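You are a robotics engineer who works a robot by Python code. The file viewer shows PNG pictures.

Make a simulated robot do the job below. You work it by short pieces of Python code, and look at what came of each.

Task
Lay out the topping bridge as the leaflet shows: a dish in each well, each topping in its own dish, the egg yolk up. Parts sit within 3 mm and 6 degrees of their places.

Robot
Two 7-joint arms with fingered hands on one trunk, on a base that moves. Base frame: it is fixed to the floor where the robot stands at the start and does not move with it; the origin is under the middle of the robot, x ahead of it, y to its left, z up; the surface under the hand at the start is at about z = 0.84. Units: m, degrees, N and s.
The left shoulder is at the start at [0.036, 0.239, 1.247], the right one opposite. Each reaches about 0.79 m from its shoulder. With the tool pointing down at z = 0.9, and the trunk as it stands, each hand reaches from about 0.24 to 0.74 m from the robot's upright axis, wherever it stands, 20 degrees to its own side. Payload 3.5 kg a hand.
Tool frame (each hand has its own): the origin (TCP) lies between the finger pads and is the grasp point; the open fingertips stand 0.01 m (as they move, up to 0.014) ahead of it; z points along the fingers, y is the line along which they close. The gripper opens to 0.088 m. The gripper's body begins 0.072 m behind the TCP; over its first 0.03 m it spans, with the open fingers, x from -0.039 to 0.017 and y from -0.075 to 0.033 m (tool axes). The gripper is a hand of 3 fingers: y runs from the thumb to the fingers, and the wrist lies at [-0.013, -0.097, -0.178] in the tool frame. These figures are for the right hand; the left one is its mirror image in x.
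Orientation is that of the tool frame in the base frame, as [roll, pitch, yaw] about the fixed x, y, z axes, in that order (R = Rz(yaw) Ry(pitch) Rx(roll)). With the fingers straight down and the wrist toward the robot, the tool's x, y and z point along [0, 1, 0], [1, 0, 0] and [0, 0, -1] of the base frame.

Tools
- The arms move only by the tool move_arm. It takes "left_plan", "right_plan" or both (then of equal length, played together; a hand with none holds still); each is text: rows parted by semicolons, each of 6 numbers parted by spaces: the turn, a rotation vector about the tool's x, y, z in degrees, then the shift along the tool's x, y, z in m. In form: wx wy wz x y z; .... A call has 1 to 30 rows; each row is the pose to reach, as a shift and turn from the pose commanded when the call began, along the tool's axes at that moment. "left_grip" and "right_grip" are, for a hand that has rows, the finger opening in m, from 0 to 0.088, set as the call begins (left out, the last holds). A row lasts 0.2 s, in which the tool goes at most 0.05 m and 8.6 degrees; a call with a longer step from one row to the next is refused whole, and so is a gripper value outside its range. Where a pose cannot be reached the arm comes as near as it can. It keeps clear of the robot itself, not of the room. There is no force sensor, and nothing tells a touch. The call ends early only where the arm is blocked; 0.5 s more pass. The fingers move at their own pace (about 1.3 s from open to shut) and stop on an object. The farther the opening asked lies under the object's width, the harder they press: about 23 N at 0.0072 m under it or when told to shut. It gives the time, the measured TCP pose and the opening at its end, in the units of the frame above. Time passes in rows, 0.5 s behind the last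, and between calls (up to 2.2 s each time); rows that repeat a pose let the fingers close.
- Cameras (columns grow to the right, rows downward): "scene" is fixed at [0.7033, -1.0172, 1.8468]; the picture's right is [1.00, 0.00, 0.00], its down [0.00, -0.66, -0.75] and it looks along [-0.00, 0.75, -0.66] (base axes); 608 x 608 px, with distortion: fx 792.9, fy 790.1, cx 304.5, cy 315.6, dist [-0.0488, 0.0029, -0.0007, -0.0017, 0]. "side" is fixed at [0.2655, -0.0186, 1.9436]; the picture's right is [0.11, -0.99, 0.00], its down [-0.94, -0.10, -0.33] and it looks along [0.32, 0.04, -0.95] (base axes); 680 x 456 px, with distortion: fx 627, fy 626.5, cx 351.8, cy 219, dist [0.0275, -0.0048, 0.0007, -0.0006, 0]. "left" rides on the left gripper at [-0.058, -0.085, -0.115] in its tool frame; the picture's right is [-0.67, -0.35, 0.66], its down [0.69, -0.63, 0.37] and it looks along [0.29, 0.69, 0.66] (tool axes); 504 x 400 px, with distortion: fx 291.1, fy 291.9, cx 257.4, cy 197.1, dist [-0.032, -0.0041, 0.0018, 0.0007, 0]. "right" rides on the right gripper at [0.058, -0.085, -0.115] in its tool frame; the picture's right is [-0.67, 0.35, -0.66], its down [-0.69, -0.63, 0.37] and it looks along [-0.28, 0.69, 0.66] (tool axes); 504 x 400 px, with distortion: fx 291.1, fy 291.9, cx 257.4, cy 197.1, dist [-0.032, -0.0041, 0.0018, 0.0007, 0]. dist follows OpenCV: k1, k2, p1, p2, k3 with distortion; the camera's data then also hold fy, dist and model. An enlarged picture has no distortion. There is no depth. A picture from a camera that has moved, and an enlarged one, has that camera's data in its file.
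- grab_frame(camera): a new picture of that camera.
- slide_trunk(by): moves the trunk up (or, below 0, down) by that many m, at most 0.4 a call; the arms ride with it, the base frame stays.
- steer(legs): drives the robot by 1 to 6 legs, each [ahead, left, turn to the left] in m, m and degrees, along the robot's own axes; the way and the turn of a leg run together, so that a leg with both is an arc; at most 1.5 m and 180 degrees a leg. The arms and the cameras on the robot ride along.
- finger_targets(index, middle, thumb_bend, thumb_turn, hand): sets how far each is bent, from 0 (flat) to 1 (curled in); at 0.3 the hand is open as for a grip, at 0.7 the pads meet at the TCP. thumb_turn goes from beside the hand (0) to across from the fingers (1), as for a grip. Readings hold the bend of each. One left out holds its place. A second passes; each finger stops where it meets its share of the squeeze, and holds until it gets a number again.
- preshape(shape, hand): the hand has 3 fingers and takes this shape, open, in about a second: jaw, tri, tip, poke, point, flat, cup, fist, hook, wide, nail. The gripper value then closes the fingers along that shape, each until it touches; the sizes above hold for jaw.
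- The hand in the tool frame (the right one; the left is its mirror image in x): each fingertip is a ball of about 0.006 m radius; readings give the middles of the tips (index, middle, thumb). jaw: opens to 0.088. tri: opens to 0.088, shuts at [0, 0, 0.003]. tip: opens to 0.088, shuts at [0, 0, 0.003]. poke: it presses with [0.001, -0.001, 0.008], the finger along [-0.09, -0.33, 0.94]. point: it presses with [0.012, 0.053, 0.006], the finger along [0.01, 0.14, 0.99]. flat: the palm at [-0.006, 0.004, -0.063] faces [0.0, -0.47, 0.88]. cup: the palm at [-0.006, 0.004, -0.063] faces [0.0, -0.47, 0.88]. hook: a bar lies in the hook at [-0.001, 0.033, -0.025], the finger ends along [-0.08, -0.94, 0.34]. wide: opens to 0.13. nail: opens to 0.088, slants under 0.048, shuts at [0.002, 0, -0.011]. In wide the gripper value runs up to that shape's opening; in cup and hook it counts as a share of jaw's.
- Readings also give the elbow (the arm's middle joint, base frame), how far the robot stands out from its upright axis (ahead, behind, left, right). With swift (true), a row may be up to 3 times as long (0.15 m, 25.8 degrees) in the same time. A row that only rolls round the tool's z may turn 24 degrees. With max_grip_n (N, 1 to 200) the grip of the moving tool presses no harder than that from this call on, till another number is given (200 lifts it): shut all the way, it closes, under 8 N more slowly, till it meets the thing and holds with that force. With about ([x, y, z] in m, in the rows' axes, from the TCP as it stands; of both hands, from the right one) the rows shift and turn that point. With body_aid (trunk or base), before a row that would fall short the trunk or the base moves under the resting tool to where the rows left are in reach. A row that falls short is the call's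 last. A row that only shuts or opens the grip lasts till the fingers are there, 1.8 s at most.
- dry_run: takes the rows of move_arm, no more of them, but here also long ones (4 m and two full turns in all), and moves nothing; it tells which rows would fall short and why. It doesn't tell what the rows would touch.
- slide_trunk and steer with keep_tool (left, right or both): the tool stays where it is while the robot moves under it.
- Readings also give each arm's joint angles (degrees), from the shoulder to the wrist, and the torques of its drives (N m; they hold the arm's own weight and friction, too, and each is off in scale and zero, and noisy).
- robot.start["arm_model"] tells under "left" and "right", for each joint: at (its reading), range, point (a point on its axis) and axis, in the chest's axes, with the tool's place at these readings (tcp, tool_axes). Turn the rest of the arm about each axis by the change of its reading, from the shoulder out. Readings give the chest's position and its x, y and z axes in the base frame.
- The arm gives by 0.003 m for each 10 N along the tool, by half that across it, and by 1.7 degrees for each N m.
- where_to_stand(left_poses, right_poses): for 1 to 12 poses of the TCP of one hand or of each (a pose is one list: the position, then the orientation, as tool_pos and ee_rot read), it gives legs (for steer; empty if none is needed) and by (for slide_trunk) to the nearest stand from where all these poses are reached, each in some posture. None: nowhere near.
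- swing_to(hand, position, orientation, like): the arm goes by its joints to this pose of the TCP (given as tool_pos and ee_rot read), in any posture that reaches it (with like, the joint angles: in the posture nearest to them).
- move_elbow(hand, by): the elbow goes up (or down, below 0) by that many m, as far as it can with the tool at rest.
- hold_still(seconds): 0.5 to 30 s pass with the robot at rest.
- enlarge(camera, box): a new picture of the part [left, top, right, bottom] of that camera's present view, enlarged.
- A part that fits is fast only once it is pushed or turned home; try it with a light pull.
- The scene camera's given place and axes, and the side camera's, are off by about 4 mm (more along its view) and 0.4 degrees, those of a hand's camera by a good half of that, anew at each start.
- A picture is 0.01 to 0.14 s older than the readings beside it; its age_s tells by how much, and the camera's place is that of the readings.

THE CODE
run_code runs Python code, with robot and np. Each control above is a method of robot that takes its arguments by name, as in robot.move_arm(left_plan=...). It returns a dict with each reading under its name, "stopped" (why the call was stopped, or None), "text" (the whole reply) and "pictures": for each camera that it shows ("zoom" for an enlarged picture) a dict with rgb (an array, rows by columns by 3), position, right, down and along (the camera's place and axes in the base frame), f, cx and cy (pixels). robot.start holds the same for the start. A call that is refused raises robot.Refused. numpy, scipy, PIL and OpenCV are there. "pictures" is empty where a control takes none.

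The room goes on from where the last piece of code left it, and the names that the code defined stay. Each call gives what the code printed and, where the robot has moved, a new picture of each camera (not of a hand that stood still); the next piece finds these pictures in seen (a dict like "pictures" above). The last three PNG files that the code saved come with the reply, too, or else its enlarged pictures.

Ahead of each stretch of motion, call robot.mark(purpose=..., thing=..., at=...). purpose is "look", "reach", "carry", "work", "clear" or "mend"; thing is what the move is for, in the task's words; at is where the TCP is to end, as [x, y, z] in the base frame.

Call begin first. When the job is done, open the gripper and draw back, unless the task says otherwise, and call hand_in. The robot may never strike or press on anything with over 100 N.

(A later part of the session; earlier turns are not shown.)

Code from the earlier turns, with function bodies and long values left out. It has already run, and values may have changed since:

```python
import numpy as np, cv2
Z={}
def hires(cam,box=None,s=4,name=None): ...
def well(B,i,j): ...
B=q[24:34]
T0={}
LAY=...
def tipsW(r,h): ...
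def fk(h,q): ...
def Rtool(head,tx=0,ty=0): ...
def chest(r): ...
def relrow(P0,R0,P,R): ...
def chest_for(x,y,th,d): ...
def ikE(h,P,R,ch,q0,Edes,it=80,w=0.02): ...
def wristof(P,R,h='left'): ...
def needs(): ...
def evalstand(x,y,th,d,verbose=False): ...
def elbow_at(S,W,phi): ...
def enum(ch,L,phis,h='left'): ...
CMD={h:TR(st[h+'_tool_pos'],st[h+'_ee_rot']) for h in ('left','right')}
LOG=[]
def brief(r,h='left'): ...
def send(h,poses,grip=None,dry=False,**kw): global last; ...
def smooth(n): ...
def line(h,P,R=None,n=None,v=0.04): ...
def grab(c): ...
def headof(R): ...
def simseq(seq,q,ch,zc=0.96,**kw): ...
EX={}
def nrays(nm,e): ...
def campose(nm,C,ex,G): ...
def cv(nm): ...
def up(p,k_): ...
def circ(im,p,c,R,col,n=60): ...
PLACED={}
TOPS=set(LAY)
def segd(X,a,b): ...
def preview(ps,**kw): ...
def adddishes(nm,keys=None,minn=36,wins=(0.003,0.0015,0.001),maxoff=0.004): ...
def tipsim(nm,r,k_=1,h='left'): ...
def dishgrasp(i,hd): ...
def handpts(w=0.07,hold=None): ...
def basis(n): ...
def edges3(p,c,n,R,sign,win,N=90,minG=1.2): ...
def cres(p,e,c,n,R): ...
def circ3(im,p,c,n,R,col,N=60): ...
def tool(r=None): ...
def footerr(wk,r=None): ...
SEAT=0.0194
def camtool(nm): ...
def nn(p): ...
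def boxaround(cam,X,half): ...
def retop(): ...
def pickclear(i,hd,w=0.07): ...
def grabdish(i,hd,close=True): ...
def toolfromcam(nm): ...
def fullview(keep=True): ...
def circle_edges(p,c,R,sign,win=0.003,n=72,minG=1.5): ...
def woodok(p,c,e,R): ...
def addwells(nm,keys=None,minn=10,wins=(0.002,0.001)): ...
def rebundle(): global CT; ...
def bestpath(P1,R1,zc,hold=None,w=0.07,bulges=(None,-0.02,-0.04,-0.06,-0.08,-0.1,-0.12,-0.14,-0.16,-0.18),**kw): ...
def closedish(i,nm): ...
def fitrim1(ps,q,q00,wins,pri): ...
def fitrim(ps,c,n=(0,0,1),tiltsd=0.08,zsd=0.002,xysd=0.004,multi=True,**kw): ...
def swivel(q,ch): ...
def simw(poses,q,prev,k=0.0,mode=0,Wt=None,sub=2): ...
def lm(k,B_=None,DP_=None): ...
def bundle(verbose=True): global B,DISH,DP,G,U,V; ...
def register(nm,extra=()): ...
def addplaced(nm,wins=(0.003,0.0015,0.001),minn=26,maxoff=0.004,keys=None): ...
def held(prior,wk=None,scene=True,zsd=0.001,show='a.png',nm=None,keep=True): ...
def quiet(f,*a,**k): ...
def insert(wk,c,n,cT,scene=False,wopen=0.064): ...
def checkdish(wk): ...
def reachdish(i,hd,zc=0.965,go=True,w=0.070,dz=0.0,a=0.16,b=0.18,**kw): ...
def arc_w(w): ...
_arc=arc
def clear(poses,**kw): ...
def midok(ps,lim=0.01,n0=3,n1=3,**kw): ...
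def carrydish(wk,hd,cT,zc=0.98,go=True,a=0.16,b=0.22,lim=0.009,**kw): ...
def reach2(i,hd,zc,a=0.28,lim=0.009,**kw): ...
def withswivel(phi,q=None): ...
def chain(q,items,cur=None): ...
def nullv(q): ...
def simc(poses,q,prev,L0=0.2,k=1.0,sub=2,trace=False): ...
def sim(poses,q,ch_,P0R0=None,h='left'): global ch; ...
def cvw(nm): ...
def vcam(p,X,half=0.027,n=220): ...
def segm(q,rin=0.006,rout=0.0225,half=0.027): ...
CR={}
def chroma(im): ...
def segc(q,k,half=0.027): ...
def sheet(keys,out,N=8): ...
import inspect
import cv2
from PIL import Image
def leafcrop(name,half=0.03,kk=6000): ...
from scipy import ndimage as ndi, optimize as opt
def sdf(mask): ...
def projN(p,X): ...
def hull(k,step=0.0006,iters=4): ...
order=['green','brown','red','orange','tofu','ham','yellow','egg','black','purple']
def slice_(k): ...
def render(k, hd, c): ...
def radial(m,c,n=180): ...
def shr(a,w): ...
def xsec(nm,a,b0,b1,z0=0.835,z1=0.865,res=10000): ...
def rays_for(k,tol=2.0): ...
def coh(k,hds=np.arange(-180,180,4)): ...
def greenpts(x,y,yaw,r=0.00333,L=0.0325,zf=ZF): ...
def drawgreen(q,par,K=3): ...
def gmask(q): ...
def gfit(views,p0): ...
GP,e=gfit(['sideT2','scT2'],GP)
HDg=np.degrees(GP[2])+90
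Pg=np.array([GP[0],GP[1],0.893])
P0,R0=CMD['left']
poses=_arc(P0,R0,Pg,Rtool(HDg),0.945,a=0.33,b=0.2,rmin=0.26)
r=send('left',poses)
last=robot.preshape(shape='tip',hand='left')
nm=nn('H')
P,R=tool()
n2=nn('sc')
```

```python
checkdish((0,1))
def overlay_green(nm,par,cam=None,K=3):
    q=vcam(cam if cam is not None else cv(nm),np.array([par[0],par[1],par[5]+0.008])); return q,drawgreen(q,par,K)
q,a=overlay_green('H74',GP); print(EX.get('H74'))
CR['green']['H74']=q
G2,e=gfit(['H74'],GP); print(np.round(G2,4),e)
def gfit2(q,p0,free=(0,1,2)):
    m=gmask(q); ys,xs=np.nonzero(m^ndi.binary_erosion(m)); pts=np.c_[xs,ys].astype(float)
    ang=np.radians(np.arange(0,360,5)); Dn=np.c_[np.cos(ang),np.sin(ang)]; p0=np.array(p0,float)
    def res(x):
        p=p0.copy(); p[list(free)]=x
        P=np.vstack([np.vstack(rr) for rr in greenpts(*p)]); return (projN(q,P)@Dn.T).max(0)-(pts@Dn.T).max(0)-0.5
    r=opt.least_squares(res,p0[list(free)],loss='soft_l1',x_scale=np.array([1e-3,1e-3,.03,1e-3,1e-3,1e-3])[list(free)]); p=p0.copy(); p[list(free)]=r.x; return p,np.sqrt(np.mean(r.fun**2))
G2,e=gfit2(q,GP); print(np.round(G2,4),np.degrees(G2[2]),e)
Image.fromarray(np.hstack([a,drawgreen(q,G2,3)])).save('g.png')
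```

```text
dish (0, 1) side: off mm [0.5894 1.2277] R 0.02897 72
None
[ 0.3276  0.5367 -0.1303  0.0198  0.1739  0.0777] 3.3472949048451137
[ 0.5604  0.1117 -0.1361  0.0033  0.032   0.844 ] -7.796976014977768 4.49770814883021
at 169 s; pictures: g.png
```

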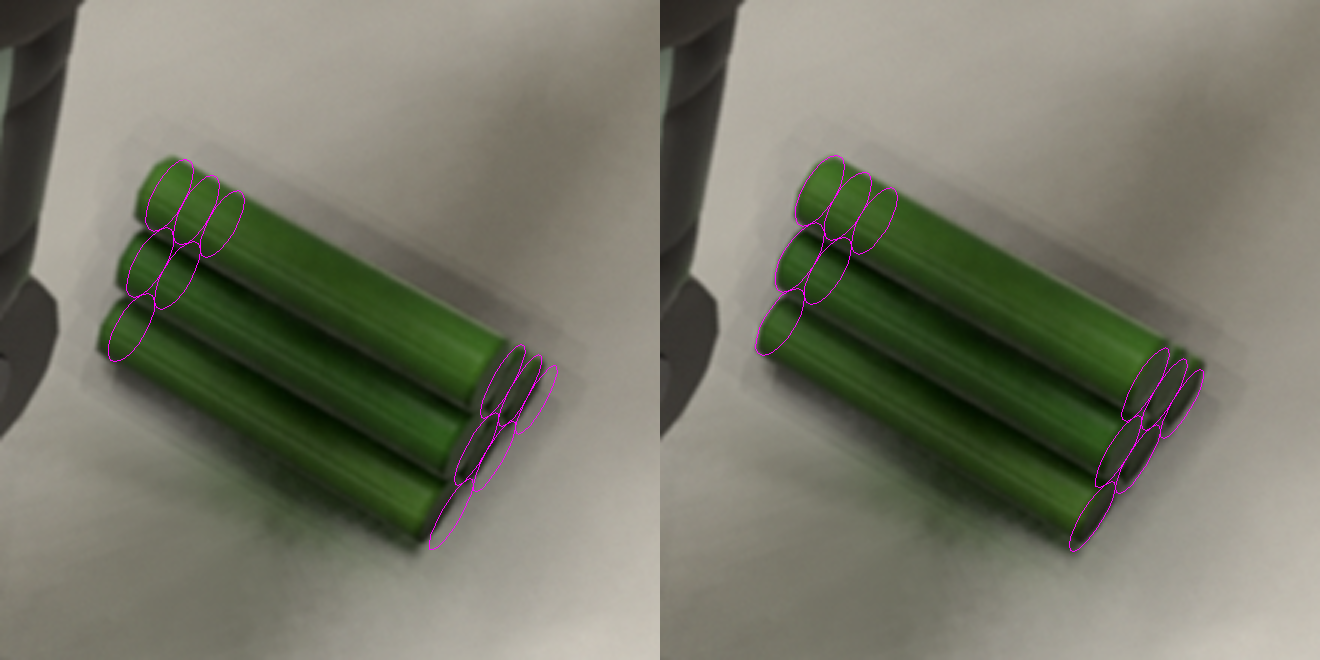

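```python
P0,R0=CMD['left']
Pn=np.array([P0[0]-0.0016,P0[1]-0.0004,0.8565])
poses=[(P0+(Pn-P0)*s,Rtool(HDg-0.4)) for s in (0.06,0.25,0.55,0.82,0.96,1.0)]
r=send('left',poses,grip=0.030,max_grip_n=4)
def look(scene=True,half=40):
    nm=nn('H'); hires('left',[170,110,400,340],4,nm); Image.fromarray(Z[nm]['rgb']).save('a1.png'); n2=None
    if scene:
        P,R=tool(); n2=nn('sc'); hires('scene',boxaround('scene',P+np.array([0,0,0.008]),half),6,n2); Image.fromarray(up(Z[n2],2)['rgb']).save('a2.png')
    print(nm,n2); return nm,n2
nm,n2=look(half=30)
q,a=overlay_green(nm,GP); G2,e=gfit2(q,GP); print(np.round(G2,4),np.degrees(G2[2]),e)
```

```text
t 172.6 stopped None pos [0.5588 0.1119 0.8581] rot [179.8, 0.2, 173.7] w 0.0303
  q [-1.8, -5.0, 40.7, 121.7, 29.2, -161.1, 155.8] elbow a0.293 b0.064 z0.943 chest [0.0576, 0.0274, 1.2447]
  err mm [-0.9542  0.205   1.6   ] deg [ 0.1763 -0.2211  0.2575] tips [[0.0, 0.0212, 0.0029], [0.0073, -0.0021, -0.0403], [0.0002, -0.0212, 0.0023]]
H77 sc78
[0.5581 0.1056 0.5076 0.0033 0.032  0.844 ] 29.080684652429262 42.03179538962725
at 173 s; pictures: scene, left, side, a1.png, a2.png
```

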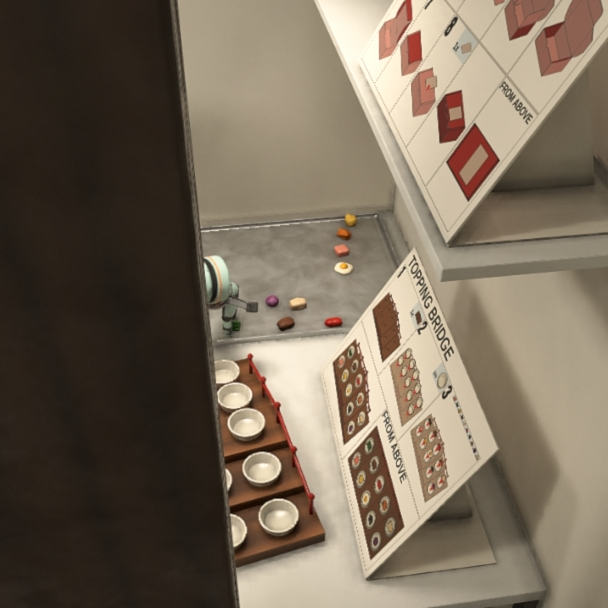

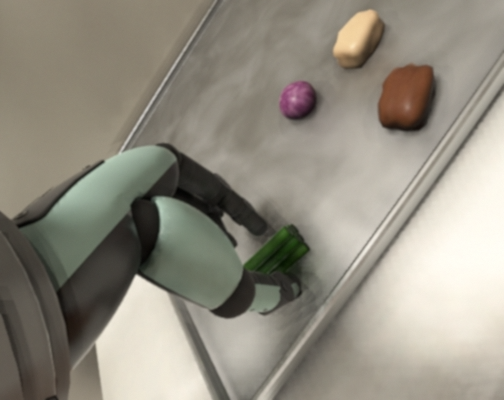

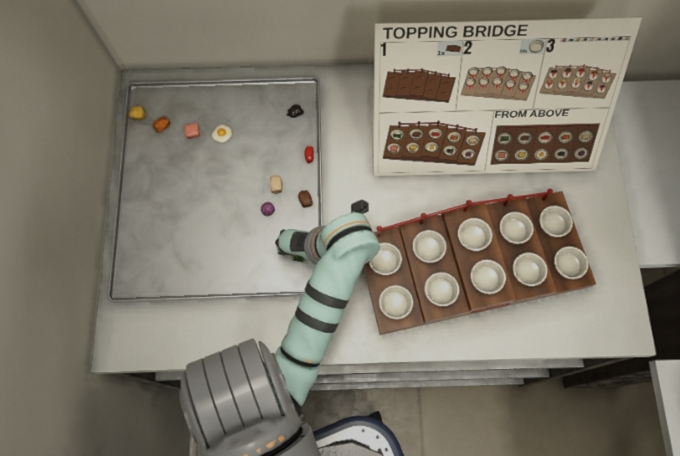

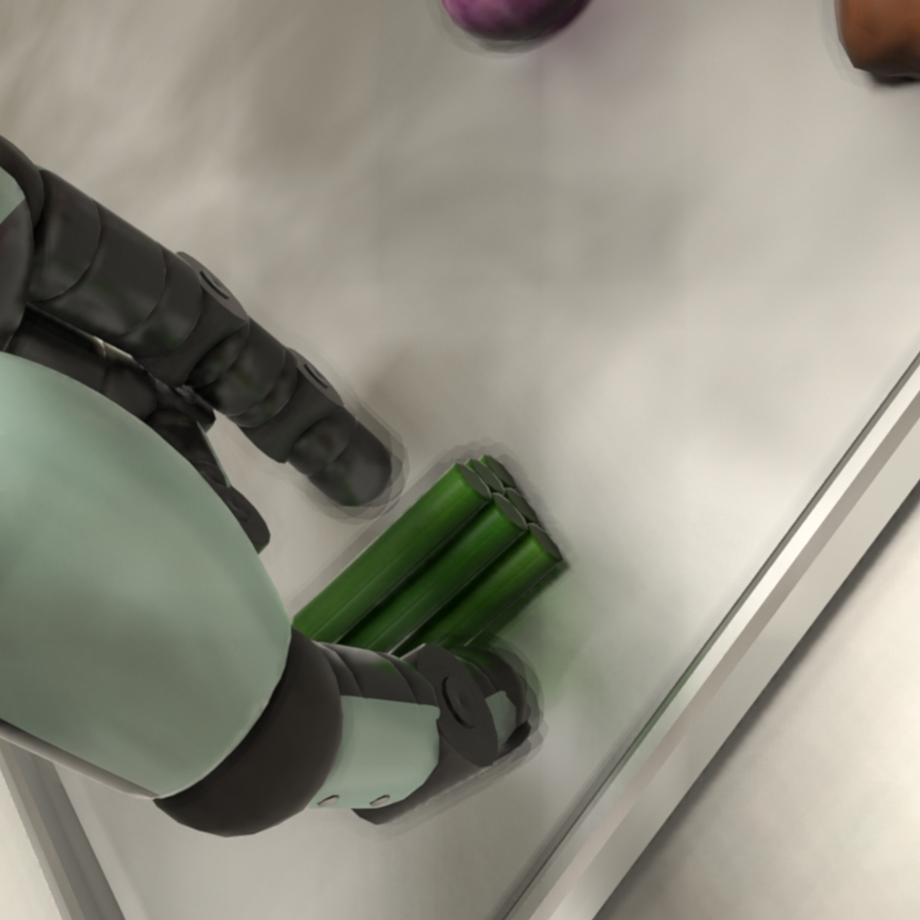

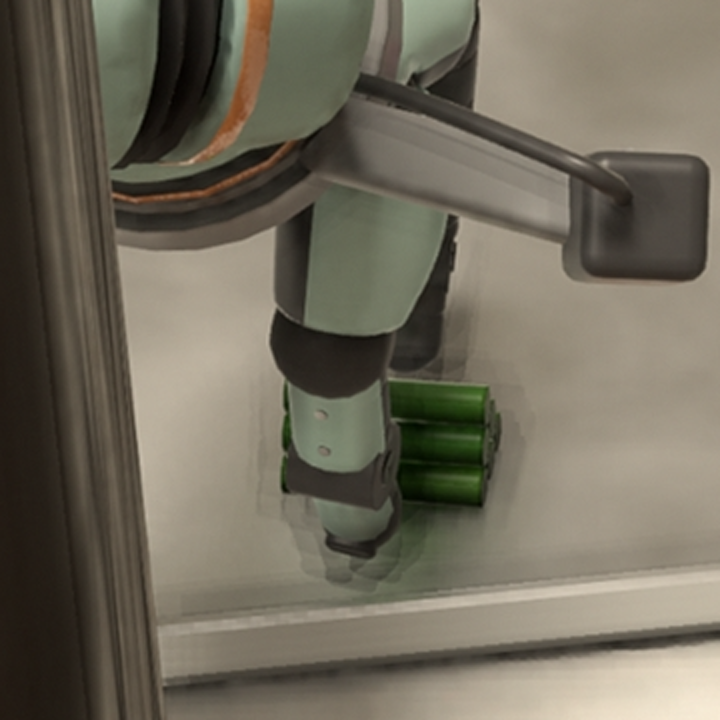

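```python
def drawtips(a,p,r=None,col=(0,255,255)):
    r=r or last
    for i,X in enumerate(tipsW(r,'left')):
        uv=projN(p,np.array([X]))[0]; rad=0.006*p['f']/float((np.array(X)-p['position'])@p['along'])
        cv2.circle(a,(int(round(uv[0]*8)),int(round(uv[1]*8))),int(rad*8),col,1,cv2.LINE_AA,3)
    return a
def drawg(a,p,par):
    for r0,r1 in greenpts(*par):
        for r_ in (r0,r1): cv2.polylines(a,[np.round(projN(p,r_)*8).astype(np.int32)],True,(255,0,255),1,cv2.LINE_AA,3)
    return a
p=cv(nm); a=drawg(drawtips(p['rgb'].copy(),p),p,GP)
p2=up(cv(n2),2); b=drawg(drawtips(p2['rgb'].copy(),p2),p2,GP)
Image.fromarray(np.hstack([a[200:920],b])).save('a1.png')
```

```text
at 173 s; pictures: a1.png
```

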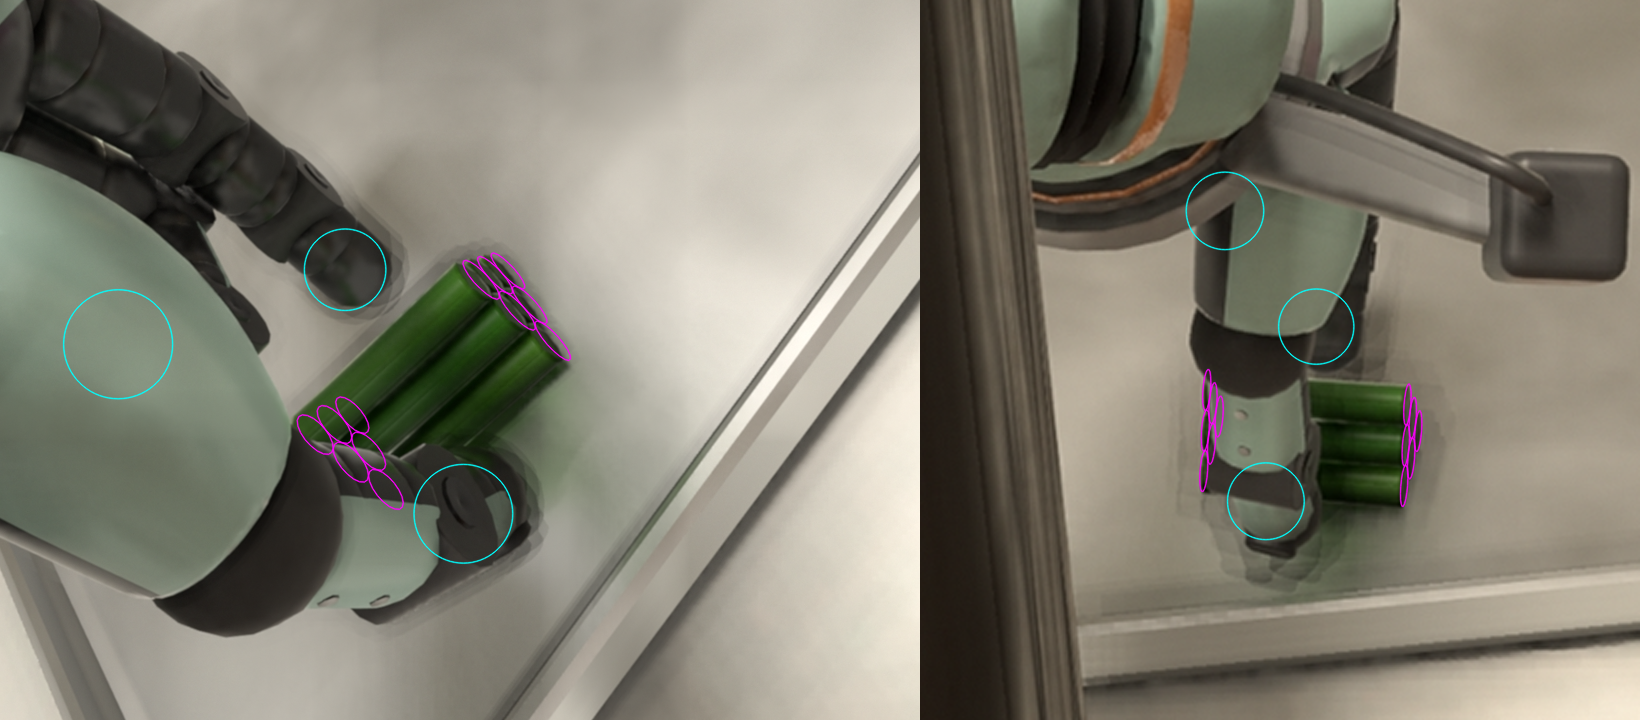

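```python
r=send('left',[CMD['left']],grip=0.0,max_grip_n=4)
print(last['left_bend'])
nm,n2=look(half=30)
p=cv(nm); a=drawg(drawtips(p['rgb'].copy(),p),p,GP)
p2=up(cv(n2),2); b=drawg(drawtips(p2['rgb'].copy(),p2),p2,GP)
Image.fromarray(np.hstack([a[200:920],b])).save('a3.png')
```

```text
t 174.3 stopped None pos [0.5586 0.1119 0.8586] rot [179.8, 0.2, 173.7] w 0.0124
  q [-1.7, -5.0, 40.8, 121.8, 29.2, -161.1, 155.7] elbow a0.291 b0.068 z0.943 chest [0.0574, 0.0273, 1.2447]
  err mm [-1.1542  0.205   2.1   ] deg [ 0.1763 -0.2211  0.2575] tips [[-0.0009, 0.0086, 0.0024], [0.0072, -0.0028, -0.0444], [-0.0006, -0.0094, 0.0018]]
[0.68, 0.96, 0.65, 1.0]
H79 sc80
at 174 s; pictures: scene, left, side, a1.png, a2.png, a3.png
```

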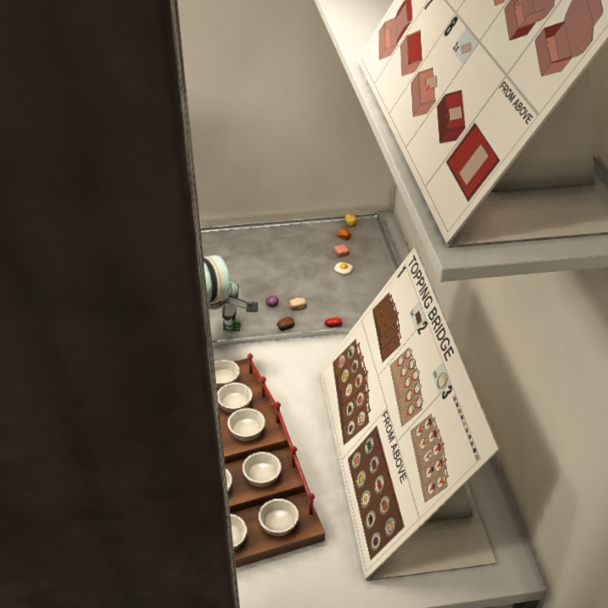

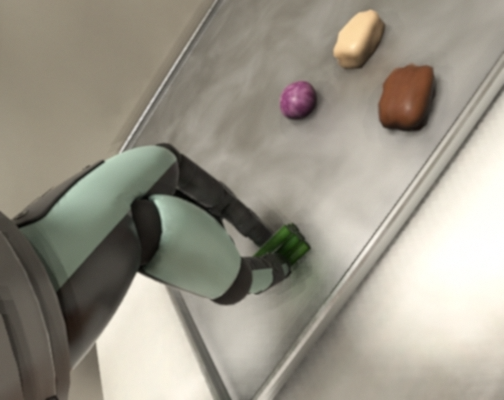

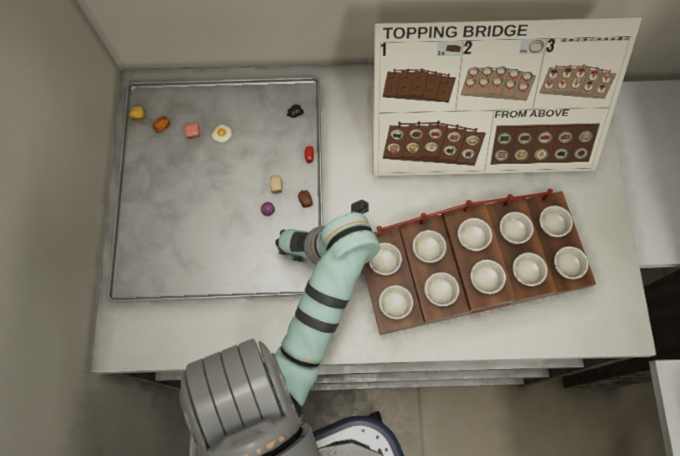

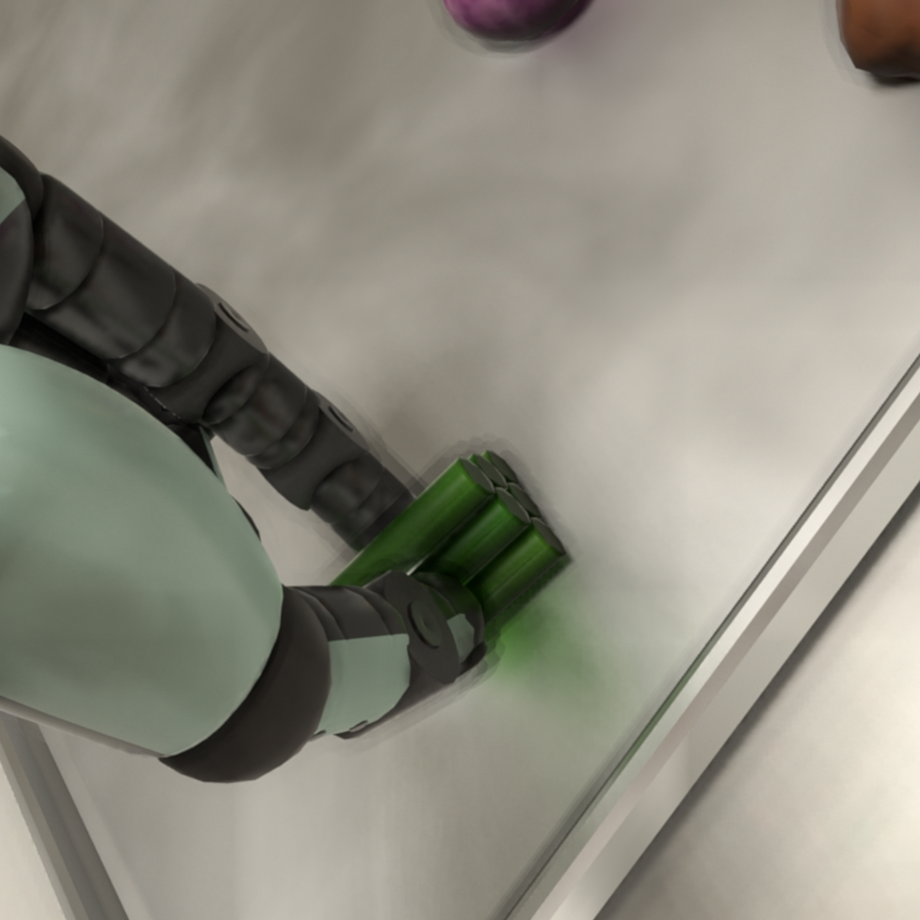

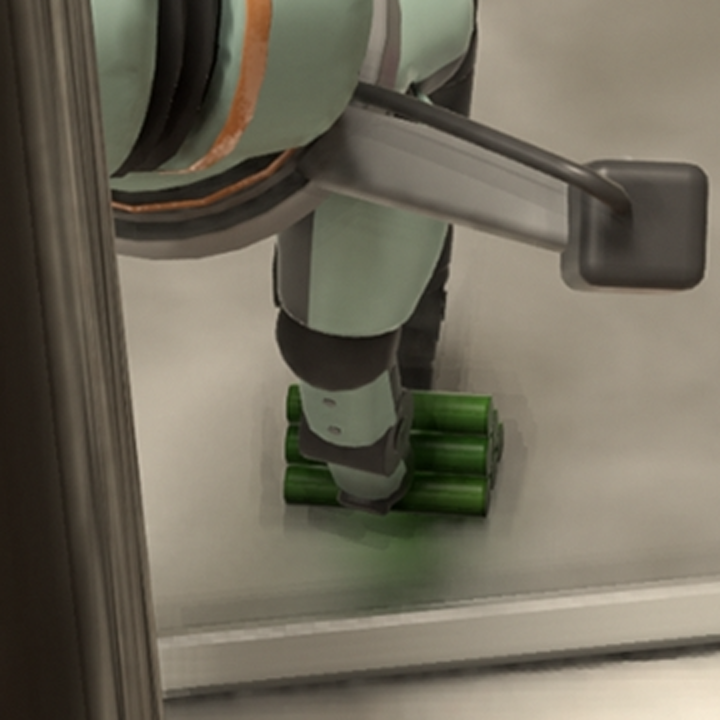

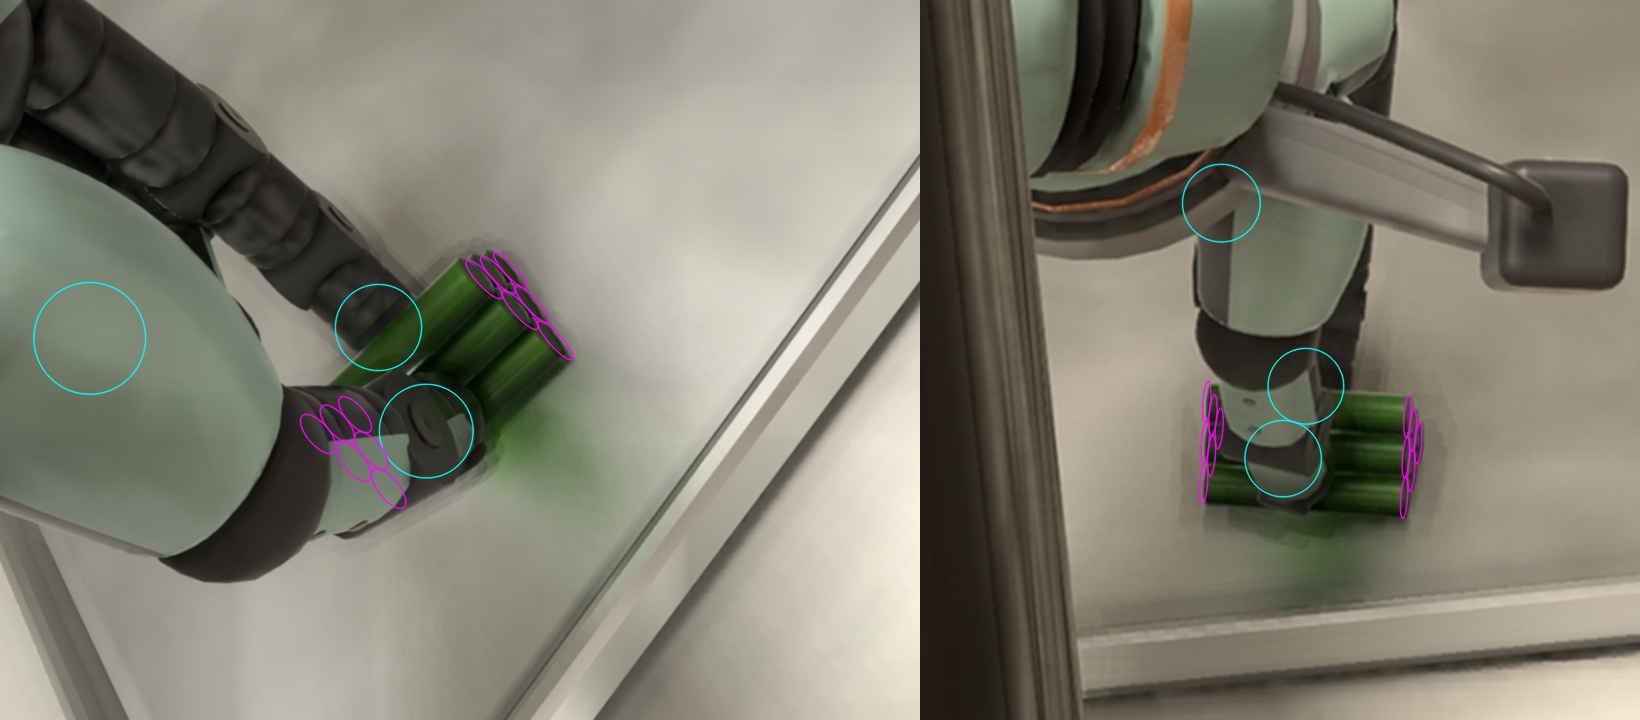

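```python
TOPS.discard('green')
HP=np.degrees(B[2]) if not isinstance(B,dict) else None
print(B,HP,PLACED[(0,1)],well(B,0,1),SEAT)
def target(name):
    w=LAY[name]; W=np.array(well(B,*w)); D=np.array(PLACED[w]); return np.array([(W[0]+D[0])/2,(W[1]+D[1])/2,W[2]+SEAT-0.0165])
for k_ in order: print(k_,np.round(target(k_),4))
```

```text
[ 0.5734 -0.2024  0.3405  0.0779  0.0779  0.86    0.018   0.0213  0.0512  0.0443] 19.50791204478784 [ 0.5587 -0.0413  0.8794] [ 0.5581 -0.0425  0.86  ] 0.0194
green [ 0.5584 -0.0419  0.8629]
brown [ 0.5845 -0.1155  0.8809]
red [ 0.6099 -0.1893  0.899 ]
orange [ 0.6361 -0.263   0.8809]
tofu [ 0.6625 -0.3366  0.8629]
ham [ 0.4846 -0.068   0.8629]
yellow [ 0.5113 -0.1418  0.8809]
egg [ 0.5372 -0.2151  0.899 ]
black [ 0.5633 -0.2887  0.8809]
purple [ 0.589  -0.363   0.8629]
at 174 s; pictures: none, as the robot has not moved
```

```python
HP=19.5
INH=np.array([-0.0019,0.0004,0.0144])   # bottom centre of held thing in tool frame
Rp=Rtool(HP); Tg=target('green'); Ph=Tg-Rp@INH+np.array([0,0,0.024])
P0,R0=CMD['left']
pre=[(P0+np.array([0,0,0.004]),R0),(P0+np.array([0,0,0.012]),R0)]
poses=pre+_arc(pre[-1][0],R0,Ph,Rp,0.94,a=0.2,b=0.25,rmin=0.26)
for P,R in poses: print(np.round(P,4),round(headof(R),1))
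print(clear(poses,w=0.014,q=last['left_joint angles']))
print(sim(poses,np.array(last['left_joint angles']),chest(last),CMD['left']))
```

```text
[0.5598 0.1117 0.8605] 83.4
[0.5598 0.1117 0.8685] 83.4
[0.5598 0.1117 0.8749] 83.4
[0.5598 0.1117 0.8886] 83.4
[0.5597 0.1103 0.9098] 82.8
[0.5596 0.0972 0.9276] 76.9
[0.5596 0.0825 0.9361] 70.3
[0.5595 0.0677 0.9397] 63.7
[0.5595 0.0527 0.94  ] 57.1
[0.5595 0.0374 0.94  ] 50.5
[0.5594 0.0217 0.94  ] 43.8
[0.5591 0.0056 0.94  ] 37.2
[ 0.5587 -0.011   0.9396] 30.6
[ 0.558  -0.0282  0.9363] 24.0
[ 0.5574 -0.0403  0.9214] 19.5
[ 0.5574 -0.0403  0.9077] 19.5
[ 0.5574 -0.0403  0.9013] 19.5
[('table', 0.0075, 0.0), ('W01', 0.0133, 16.0), ('post', 0.0188, 16.0), ('rail', 0.0236, 16.0)]
(array([  -6.2181,   10.0102,    8.8927,  130.7288,   29.7261, -141.4465,  116.1789]), 'q -6 10 8 130 29 -141 116 | E a0.35 b0.11 z0.95 | zmin 0.942 bmax 0.107 err 0.0017 margin 2(j6) rows 17')
at 174 s; pictures: none, as the robot has not moved
```

```python
robot.mark(purpose='carry',thing='green topping',at=[float(x) for x in (Tg-Rp@INH)])
r=send('left',poses)
nm,n2=look(half=36)
Pt,Rt=tool(); Ob=Pt+Rt@INH; par=[Ob[0],Ob[1],np.radians(headof(Rt)-90),GP[3],GP[4],Ob[2]]
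def drawdish(a,p,w,col=(255,255,0)):
    c=np.array(PLACED[w]); t=np.radians(np.arange(0,360,6))
    for rad,dz in ((0.0263,0),(0.0213,-0.0165)):
        X=c+np.c_[rad*np.cos(t),rad*np.sin(t),np.full(len(t),dz)]; cv2.polylines(a,[np.round(projN(p,X)*8).astype(np.int32)],True,col,1,cv2.LINE_AA,3)
    return a
p=cv(nm); a=drawdish(drawg(drawtips(p['rgb'].copy(),p),p,par),p,(0,1))
p2=up(cv(n2),2); b=drawdish(drawg(drawtips(p2['rgb'].copy(),p2),p2,par),p2,(0,1))
Image.fromarray(np.hstack([a[920-b.shape[0]:920],b])).save('a3.png')
```

```text
t 178.2 stopped None pos [ 0.5571 -0.0402  0.9012] rot [-179.9, -0.1, 109.5] w 0.0
  q [-6.4, 10.6, 8.8, 131.5, 31.7, -143.2, 117.8] elbow a0.348 b0.109 z0.947 chest [0.0576, 0.0272, 1.2444]
  err mm [-0.2584  0.0779 -0.1394] deg [0.0609 0.1276 0.0001] tips [[-0.0017, 0.0025, 0.0031], [0.0077, -0.0025, -0.0442], [0.001, -0.0058, 0.0028]]
H81 sc82
at 180 s; pictures: scene, left, side, a1.png, a2.png, a3.png
```

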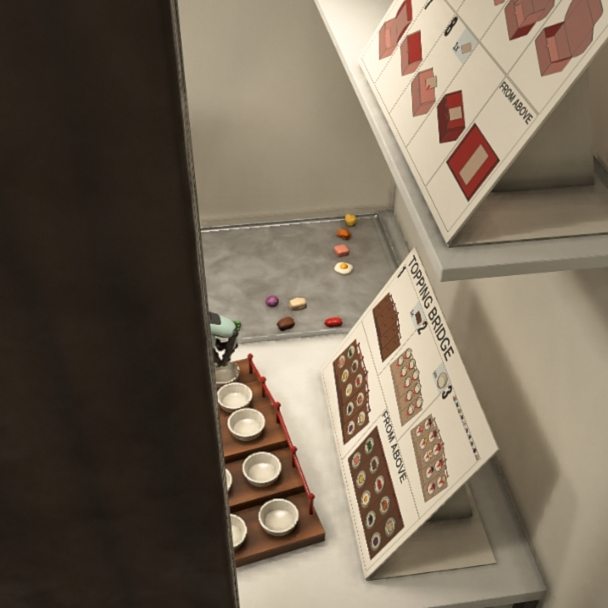

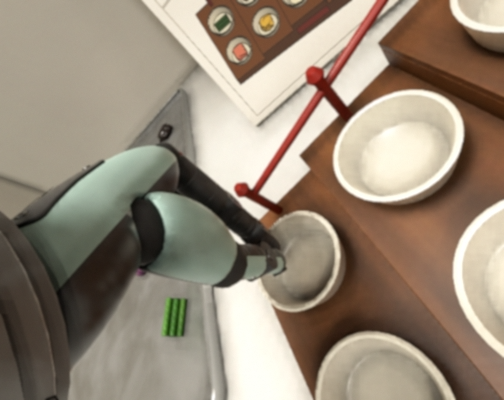

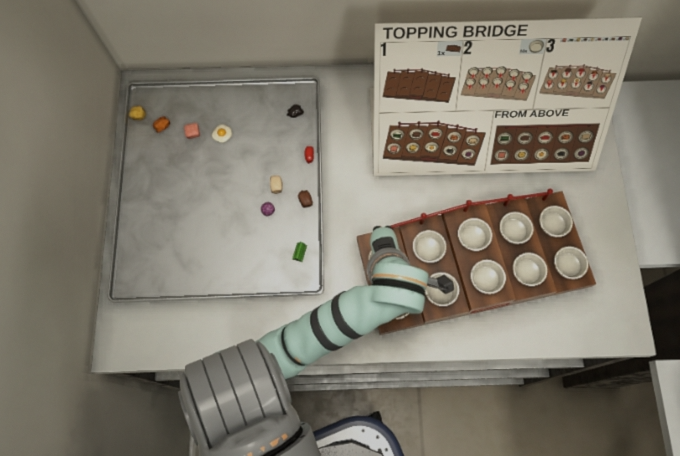

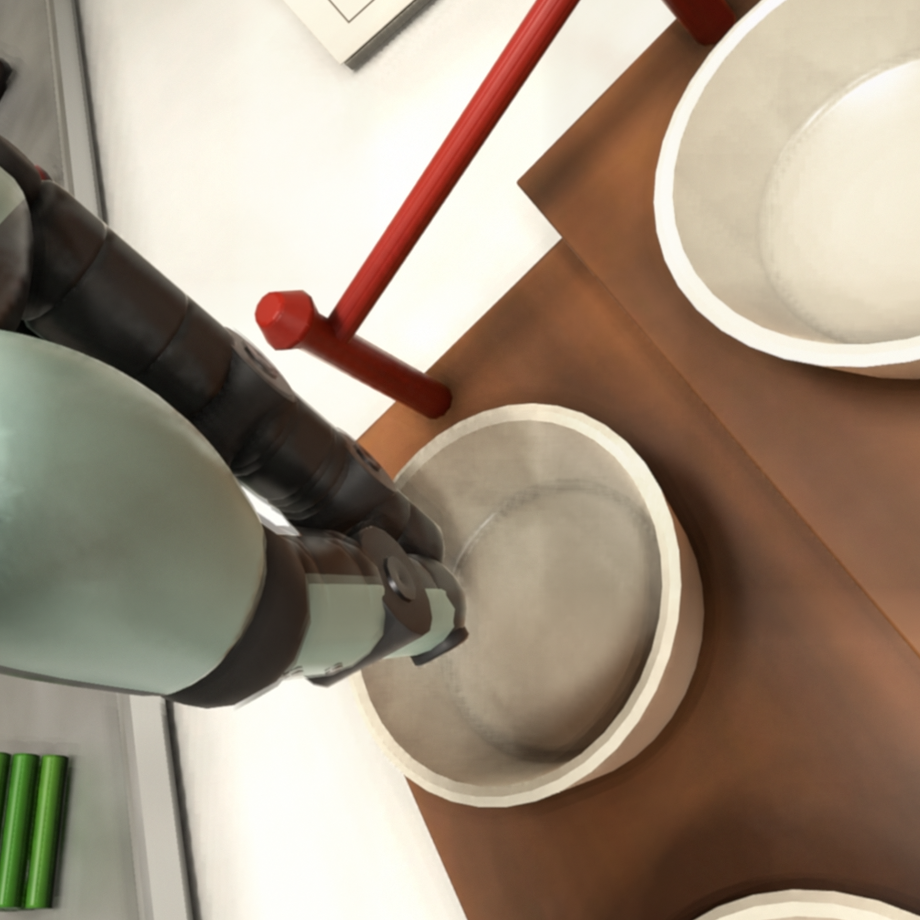

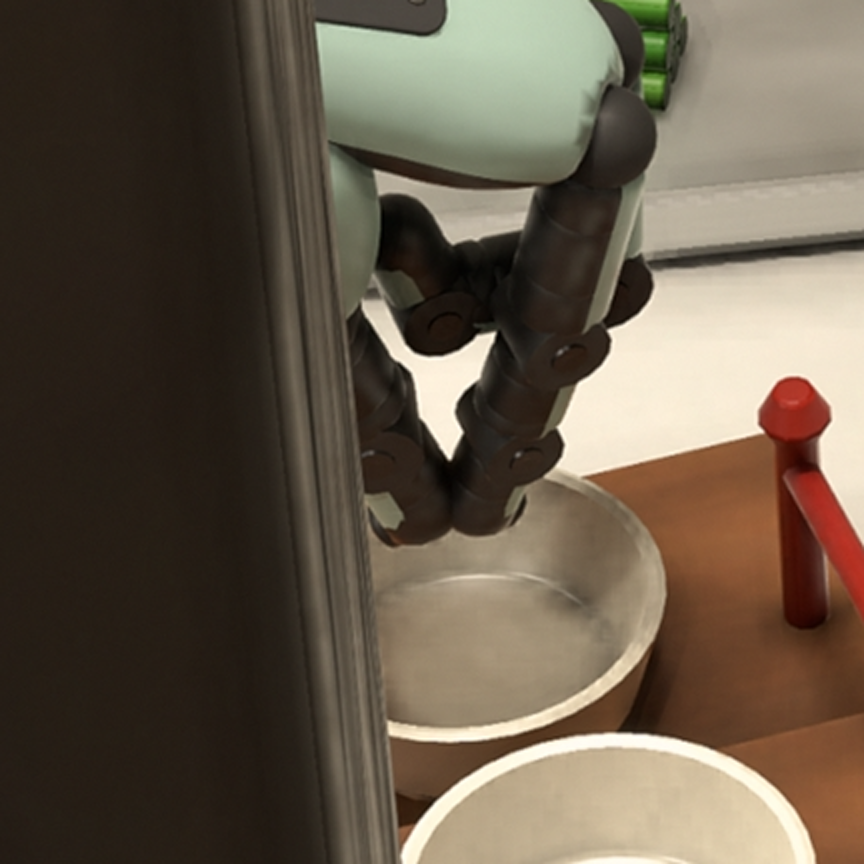

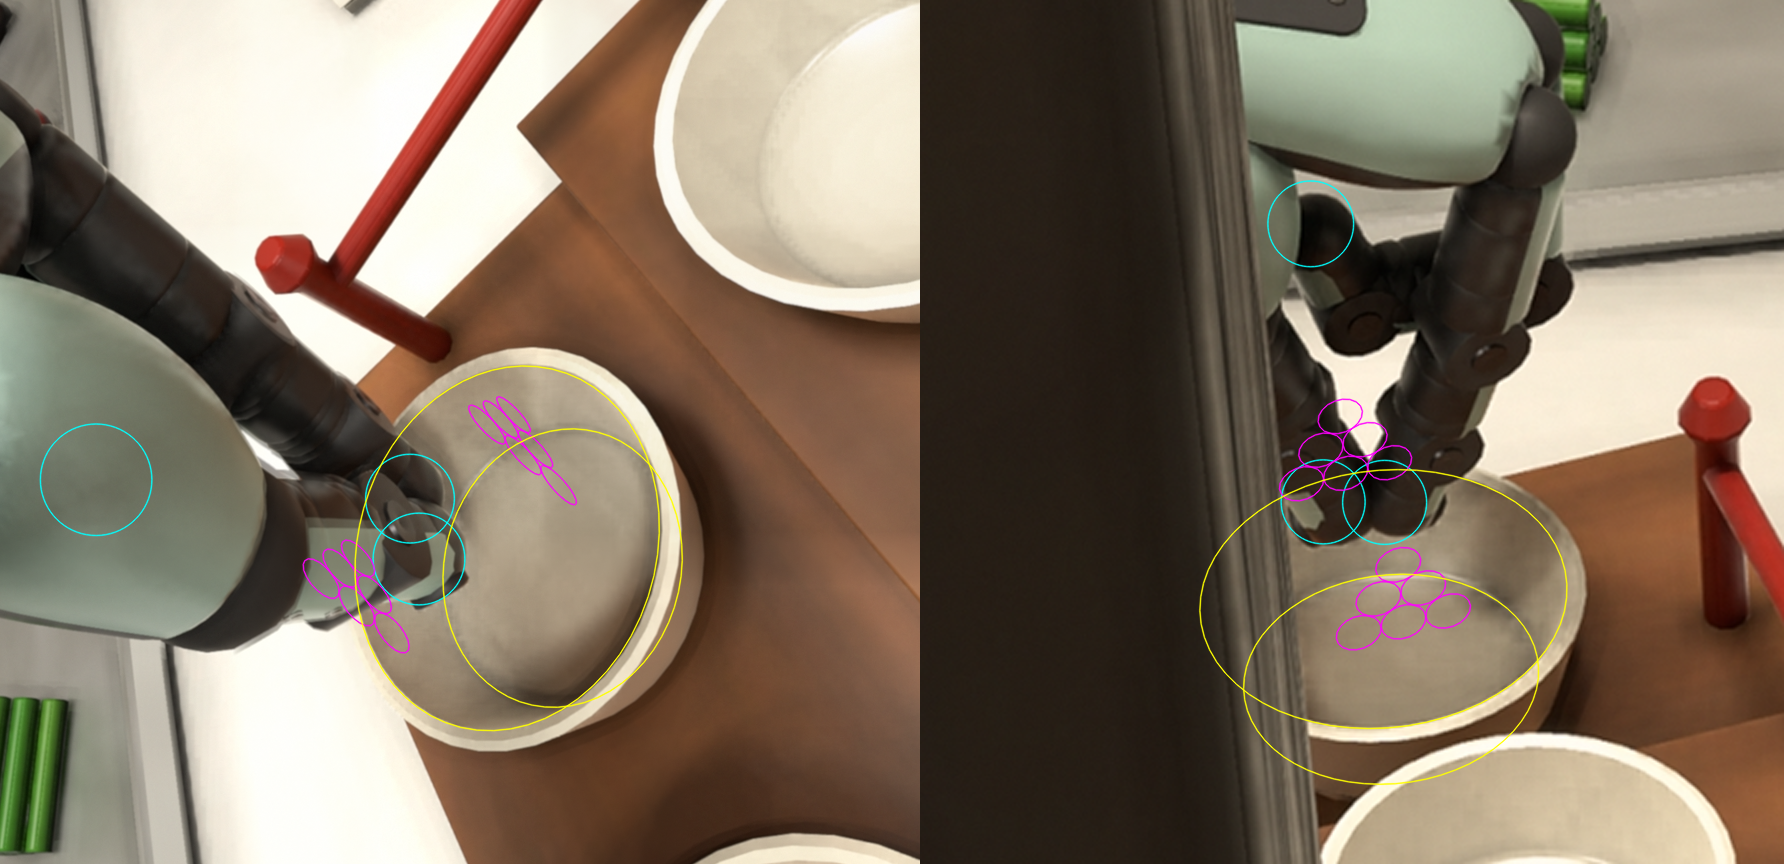

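```python
TOPS.add('green')
n3=nn('cs'); hires('side',boxaround('side',np.array(T0['green']),25),6,n3)
q,a=overlay_green(n3,GP); G2,e=gfit2(q,GP); print(np.round(G2,4),np.degrees(G2[2]),e)
Image.fromarray(drawgreen(q,G2,3)).save('g.png')
P0,R0=CMD['left']; q0=np.array(last['left_joint angles'])
hd=np.degrees(G2[2])
poses=_arc(P0,R0,np.array([G2[0],G2[1],0.885]),Rtool(hd),0.925,a=0.2,b=0.25,rmin=0.26)
print(clear(poses,w=0.046,q=q0))
q1,t_=sim(poses,q0,chest(last),CMD['left']); print(t_)
p2_=[(np.array([G2[0],G2[1],z]),Rtool(hd)) for z in (0.875,0.865,0.858)]
q2,t_=sim(p2_,q1,chest(last),poses[-1]); print(t_)
p3_=_arc(*p2_[-1],Tg+np.array([0,0,0.03]),Rtool(-70.5),0.94,a=0.2,b=0.25,rmin=0.26)
q3,t_=sim(p3_,q2,chest(last),p2_[-1]); print(t_); print(clear(p3_,w=0.034))
```

```text
[ 0.5618  0.1128 -0.138   0.0033  0.032   0.844 ] -7.906930644804246 0.3894469958700328
[('wallL', -0.0056, 6.0), ('post', 0.0099, 0.3), ('rail', 0.0143, 0.0), ('green', 0.0162, 8.0), ('W01', 0.0191, 0.0), ('W00', 0.0254, 0.0)]
q -48 30 21 137 34 -80 79 | E a0.35 b0.32 z1.08 | zmin 0.948 bmax 0.328 err 0.0132 margin 2(j4) rows 9
q -47 29 18 133 29 -75 77 | E a0.35 b0.32 z1.07 | zmin 1.073 bmax 0.324 err 0.0000 margin 7(j4) rows 3
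q -31 62 7 125 62 -52 27 | E a0.51 b0.26 z1.13 | zmin 1.074 bmax 0.331 err 0.0076 margin 2(j4) rows 15
[('wallL', -0.0116, 3.0), ('green', -0.0012, 0.0), ('W01', 0.0049, 14.0), ('W11', 0.0093, 14.0), ('table', 0.0116, 0.0), ('bridge', 0.013, 14.0), ('rail', 0.0272, 14.0)]
at 180 s; pictures: g.png
```

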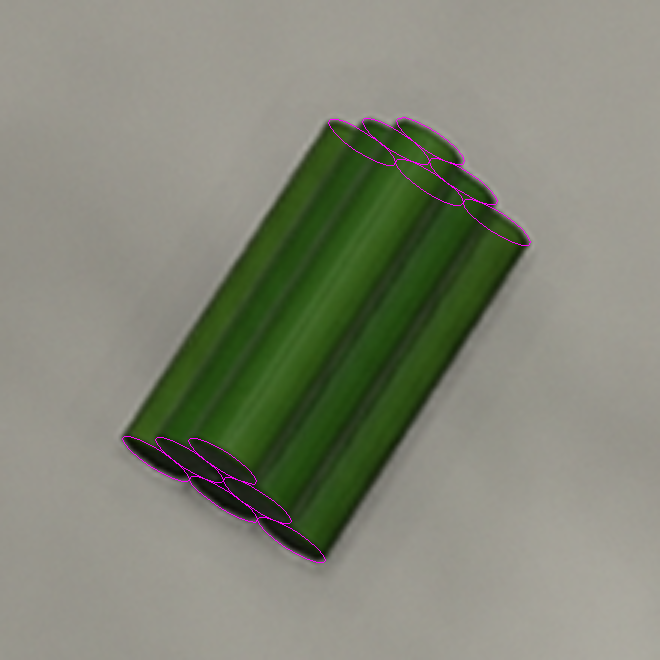

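```python
GP=np.array([0.5616,0.1125,np.radians(-7.3),0.0033,0.032,0.844]); hd=-7.3
print(np.round(Rtool(hd,0,20),3), np.round(Rtool(hd,20,0),3))
ch0=chest(last); print(ch0)
for dz in (0,0.06,0.12):
  for ty in (-30,-20,0,20,30):
    ch_=(np.array(ch0[0])+np.array([0,0,dz]),ch0[1])
    P0,R0=CMD['left']; q0=np.array(last['left_joint angles'])
    if dz>0:
        # trunk rises while the tool rises less: emulate by lowering the tool relative to the chest
        q0,_=sim([(P0+np.array([0,0,dz*(1-s)]),R0) for s in np.linspace(0.2,1,5)],q0,ch_,(P0+np.array([0,0,dz]),R0))
    Rk=Rtool(hd,0,ty)
    poses=_arc(P0,R0,np.array([GP[0],GP[1],0.858]),Rk,0.925,a=0.2,b=0.25,rmin=0.26)
    q1,t1=sim(poses,q0,ch_,CMD['left'])
    p3_=_arc(*poses[-1],Tg+np.array([0,0,0.025]),Rtool(-70.5,0,ty),0.94,a=0.2,b=0.25,rmin=0.26)
    q3,t3=sim(p3_,q1,ch_,poses[-1]); print(dz,ty,'|',t1,'\n        ',t3)
```

```text
[[ 0.119  0.992  0.043]
 [ 0.932 -0.127  0.339]
 [ 0.342  0.    -0.94 ]] [[ 0.127  0.932 -0.339]
 [ 0.992 -0.119  0.043]
 [ 0.    -0.342 -0.94 ]]
(array([0.0576, 0.0272, 1.2444]), array([[ 0.4795,  0.8772,  0.0243],
       [-0.876 ,  0.4802, -0.0449],
       [-0.0511,  0.0003,  0.9987]]))
0 -30 | q -58 32 20 121 43 -27 62 | E a0.34 b0.35 z1.12 | zmin 0.948 bmax 0.362 err 0.0129 margin 2(j4) rows 14 
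         q -28 66 4 105 120 -47 -8 | E a0.53 b0.24 z1.14 | zmin 1.126 bmax 0.364 err 0.0151 margin 2(j1) rows 16
0 -20 | q -54 27 22 127 38 -45 66 | E a0.32 b0.34 z1.10 | zmin 0.947 bmax 0.352 err 0.0135 margin 2(j4) rows 12 
         q -31 78 -1 112 105 -28 -3 | E a0.55 b0.23 z1.20 | zmin 1.101 bmax 0.358 err 0.0000 margin 4(j1) rows 16
0 0 | q -47 29 17 133 29 -76 78 | E a0.35 b0.32 z1.07 | zmin 0.948 bmax 0.326 err 0.0139 margin 2(j4) rows 10 
         q -31 61 6 125 61 -52 27 | E a0.51 b0.25 z1.13 | zmin 1.073 bmax 0.331 err 0.0081 margin 2(j4) rows 16
0 20 | q -37 36 6 133 28 -107 91 | E a0.40 b0.29 z1.05 | zmin 0.947 bmax 0.288 err 0.0029 margin 2(j4) rows 12 
         q -27 60 -3 133 32 -66 44 | E a0.51 b0.24 z1.11 | zmin 1.053 bmax 0.288 err 0.0295 margin 2(j4) rows 16
0 30 | q -31 37 0 130 30 -122 97 | E a0.41 b0.26 z1.04 | zmin 0.947 bmax 0.265 err 0.0000 margin 3(j4) rows 14 
         q -23 64 -14 135 20 -76 56 | E a0.52 b0.23 z1.12 | zmin 1.036 bmax 0.265 err 0.0274 margin 2(j4) rows 16
0.06 -30 | q -53 40 7 110 9 -15 93 | E a0.38 b0.34 z1.18 | zmin 1.018 bmax 0.354 err 0.0000 margin 6(j1) rows 14 
         q -3 86 -46 97 -10 22 97 | E a0.58 b0.16 z1.26 | zmin 1.184 bmax 0.353 err 0.0000 margin 3(j1) rows 16
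0.06 -20 | q -52 40 7 116 12 -32 92 | E a0.38 b0.34 z1.18 | zmin 1.018 bmax 0.349 err 0.0000 margin 8(j1) rows 12 
         q 1 90 -53 105 13 7 78 | E a0.59 b0.16 z1.28 | zmin 1.179 bmax 0.349 err 0.0000 margin 5(j1) rows 16
0.06 0 | q -45 41 3 122 16 -65 95 | E a0.40 b0.32 z1.15 | zmin 1.018 bmax 0.327 err 0.0000 margin 9(j4) rows 10 
         q -21 76 -19 117 35 -30 49 | E a0.55 b0.21 z1.23 | zmin 1.155 bmax 0.329 err 0.0000 margin 9(j4) rows 16
0.06 20 | q -34 41 -4 122 21 -98 99 | E a0.42 b0.28 z1.12 | zmin 1.018 bmax 0.287 err 0.0000 margin 11(j4) rows 12 
         q -21 64 -20 124 17 -57 56 | E a0.53 b0.22 z1.18 | zmin 1.121 bmax 0.289 err 0.0000 margin 7(j4) rows 16
0.06 30 | q -29 40 -9 119 23 -112 101 | E a0.43 b0.25 z1.10 | zmin 1.018 bmax 0.263 err 0.0000 margin 13(j4) rows 14 
         q -16 65 -29 125 8 -70 65 | E a0.53 b0.21 z1.17 | zmin 1.102 bmax 0.265 err 0.0000 margin 7(j4) rows 16
0.12 -30 | q -46 38 0 98 -16 -9 113 | E a0.38 b0.32 z1.21 | zmin 1.085 bmax 0.336 err 0.0000 margin 13(j1) rows 14 
         q -5 72 -41 85 -30 27 105 | E a0.56 b0.17 z1.25 | zmin 1.209 bmax 0.335 err 0.0000 margin 12(j1) rows 16
0.12 -20 | q -45 42 -3 103 -7 -26 111 | E a0.40 b0.32 z1.22 | zmin 1.085 bmax 0.329 err 0.0000 margin 15(j1) rows 12 
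         q 0 78 -52 94 -9 9 92 | E a0.58 b0.16 z1.28 | zmin 1.218 bmax 0.329 err 0.0000 margin 13(j1) rows 16
0.12 0 | q -39 46 -9 110 6 -59 107 | E a0.43 b0.29 z1.20 | zmin 1.085 bmax 0.308 err 0.0000 margin 20(j4) rows 10 
         q -10 73 -36 106 17 -23 62 | E a0.56 b0.19 z1.26 | zmin 1.207 bmax 0.309 err 0.0000 margin 19(j4) rows 16
0.12 20 | q -29 43 -14 110 14 -89 106 | E a0.44 b0.26 z1.17 | zmin 1.085 bmax 0.272 err 0.0000 margin 21(j4) rows 12 
         q -13 63 -33 113 5 -51 65 | E a0.53 b0.20 z1.22 | zmin 1.172 bmax 0.275 err 0.0000 margin 17(j4) rows 16
0.12 30 | q -24 41 -17 107 17 -103 105 | E a0.44 b0.24 z1.15 | zmin 1.085 bmax 0.250 err 0.0000 margin 23(j4) rows 14 
         q -9 61 -40 113 -1 -64 72 | E a0.53 b0.18 z1.21 | zmin 1.152 bmax 0.253 err 0.0000 margin 18(j4) rows 16
at 180 s; pictures: none, as the robot has not moved
```

```python
robot.mark(purpose='mend',thing='green topping',at=[float(GP[0]),float(GP[1]),0.858])
old=last; last=robot.slide_trunk(by=0.09); print(last['text'])
d=np.array(last['left_tool_pos'])-np.array(old['left_tool_pos']); print(d)
```

```text
time_s: 181.9
left_tool_pos: [0.5574, -0.0399, 0.9911]
left_ee_rot: [-179.8, 0.3, 109.6]
left_width: 0.0
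left_shape: tip
left_bend: [0.69, 0.95, 0.7, 1.0]
left_fingertips: [[-0.0015, 0.0025, 0.0033], [0.0064, -0.0029, -0.0419], [0.0011, -0.0053, 0.0034]]
left_joint angles: [-6.9, 11.9, 7.3, 129.0, 32.2, -142.9, 119.4]
left_joint torques: [3.18, 2.94, 0.9, 5.15, -0.08, -0.32, 0.09]
left_elbow: [0.3317, 0.1651, 1.0416]
right_tool_pos: [0.067, -0.4262, 1.2096]
right_ee_rot: [-179.7, 0.0, 28.7]
right_width: 0.0875
right_shape: jaw
right_bend: [0.3, 0.3, 0.3, 0.97]
right_fingertips: [[0.004, 0.0495, 0.0017], [-0.009, 0.0501, 0.0029], [-0.0003, -0.0506, 0.0008]]
right_joint angles: [78.2, 81.2, -66.8, 138.2, -143.2, 91.9, -127.5]
right_joint torques: [9.08, 4.12, 5.44, -1.19, -0.35, -0.11, 0.06]
right_elbow: [-0.2726, -0.3848, 1.407]
trunk travel left (down, up): [-0.41, 0.044]
robot x, y, heading: [0.0674, 0.0172, -61.3]
stands out: [0.454, 0.248, 0.443, 0.555]
chest position: [0.0504, 0.0403, 1.3347]
chest axes: [[0.4801, -0.8772, -0.0074], [0.8772, 0.4802, 0.0002], [0.0034, -0.0066, 1.0]]
[0.0003 0.0003 0.0899]
at 182 s; pictures: scene, right, left, side
```

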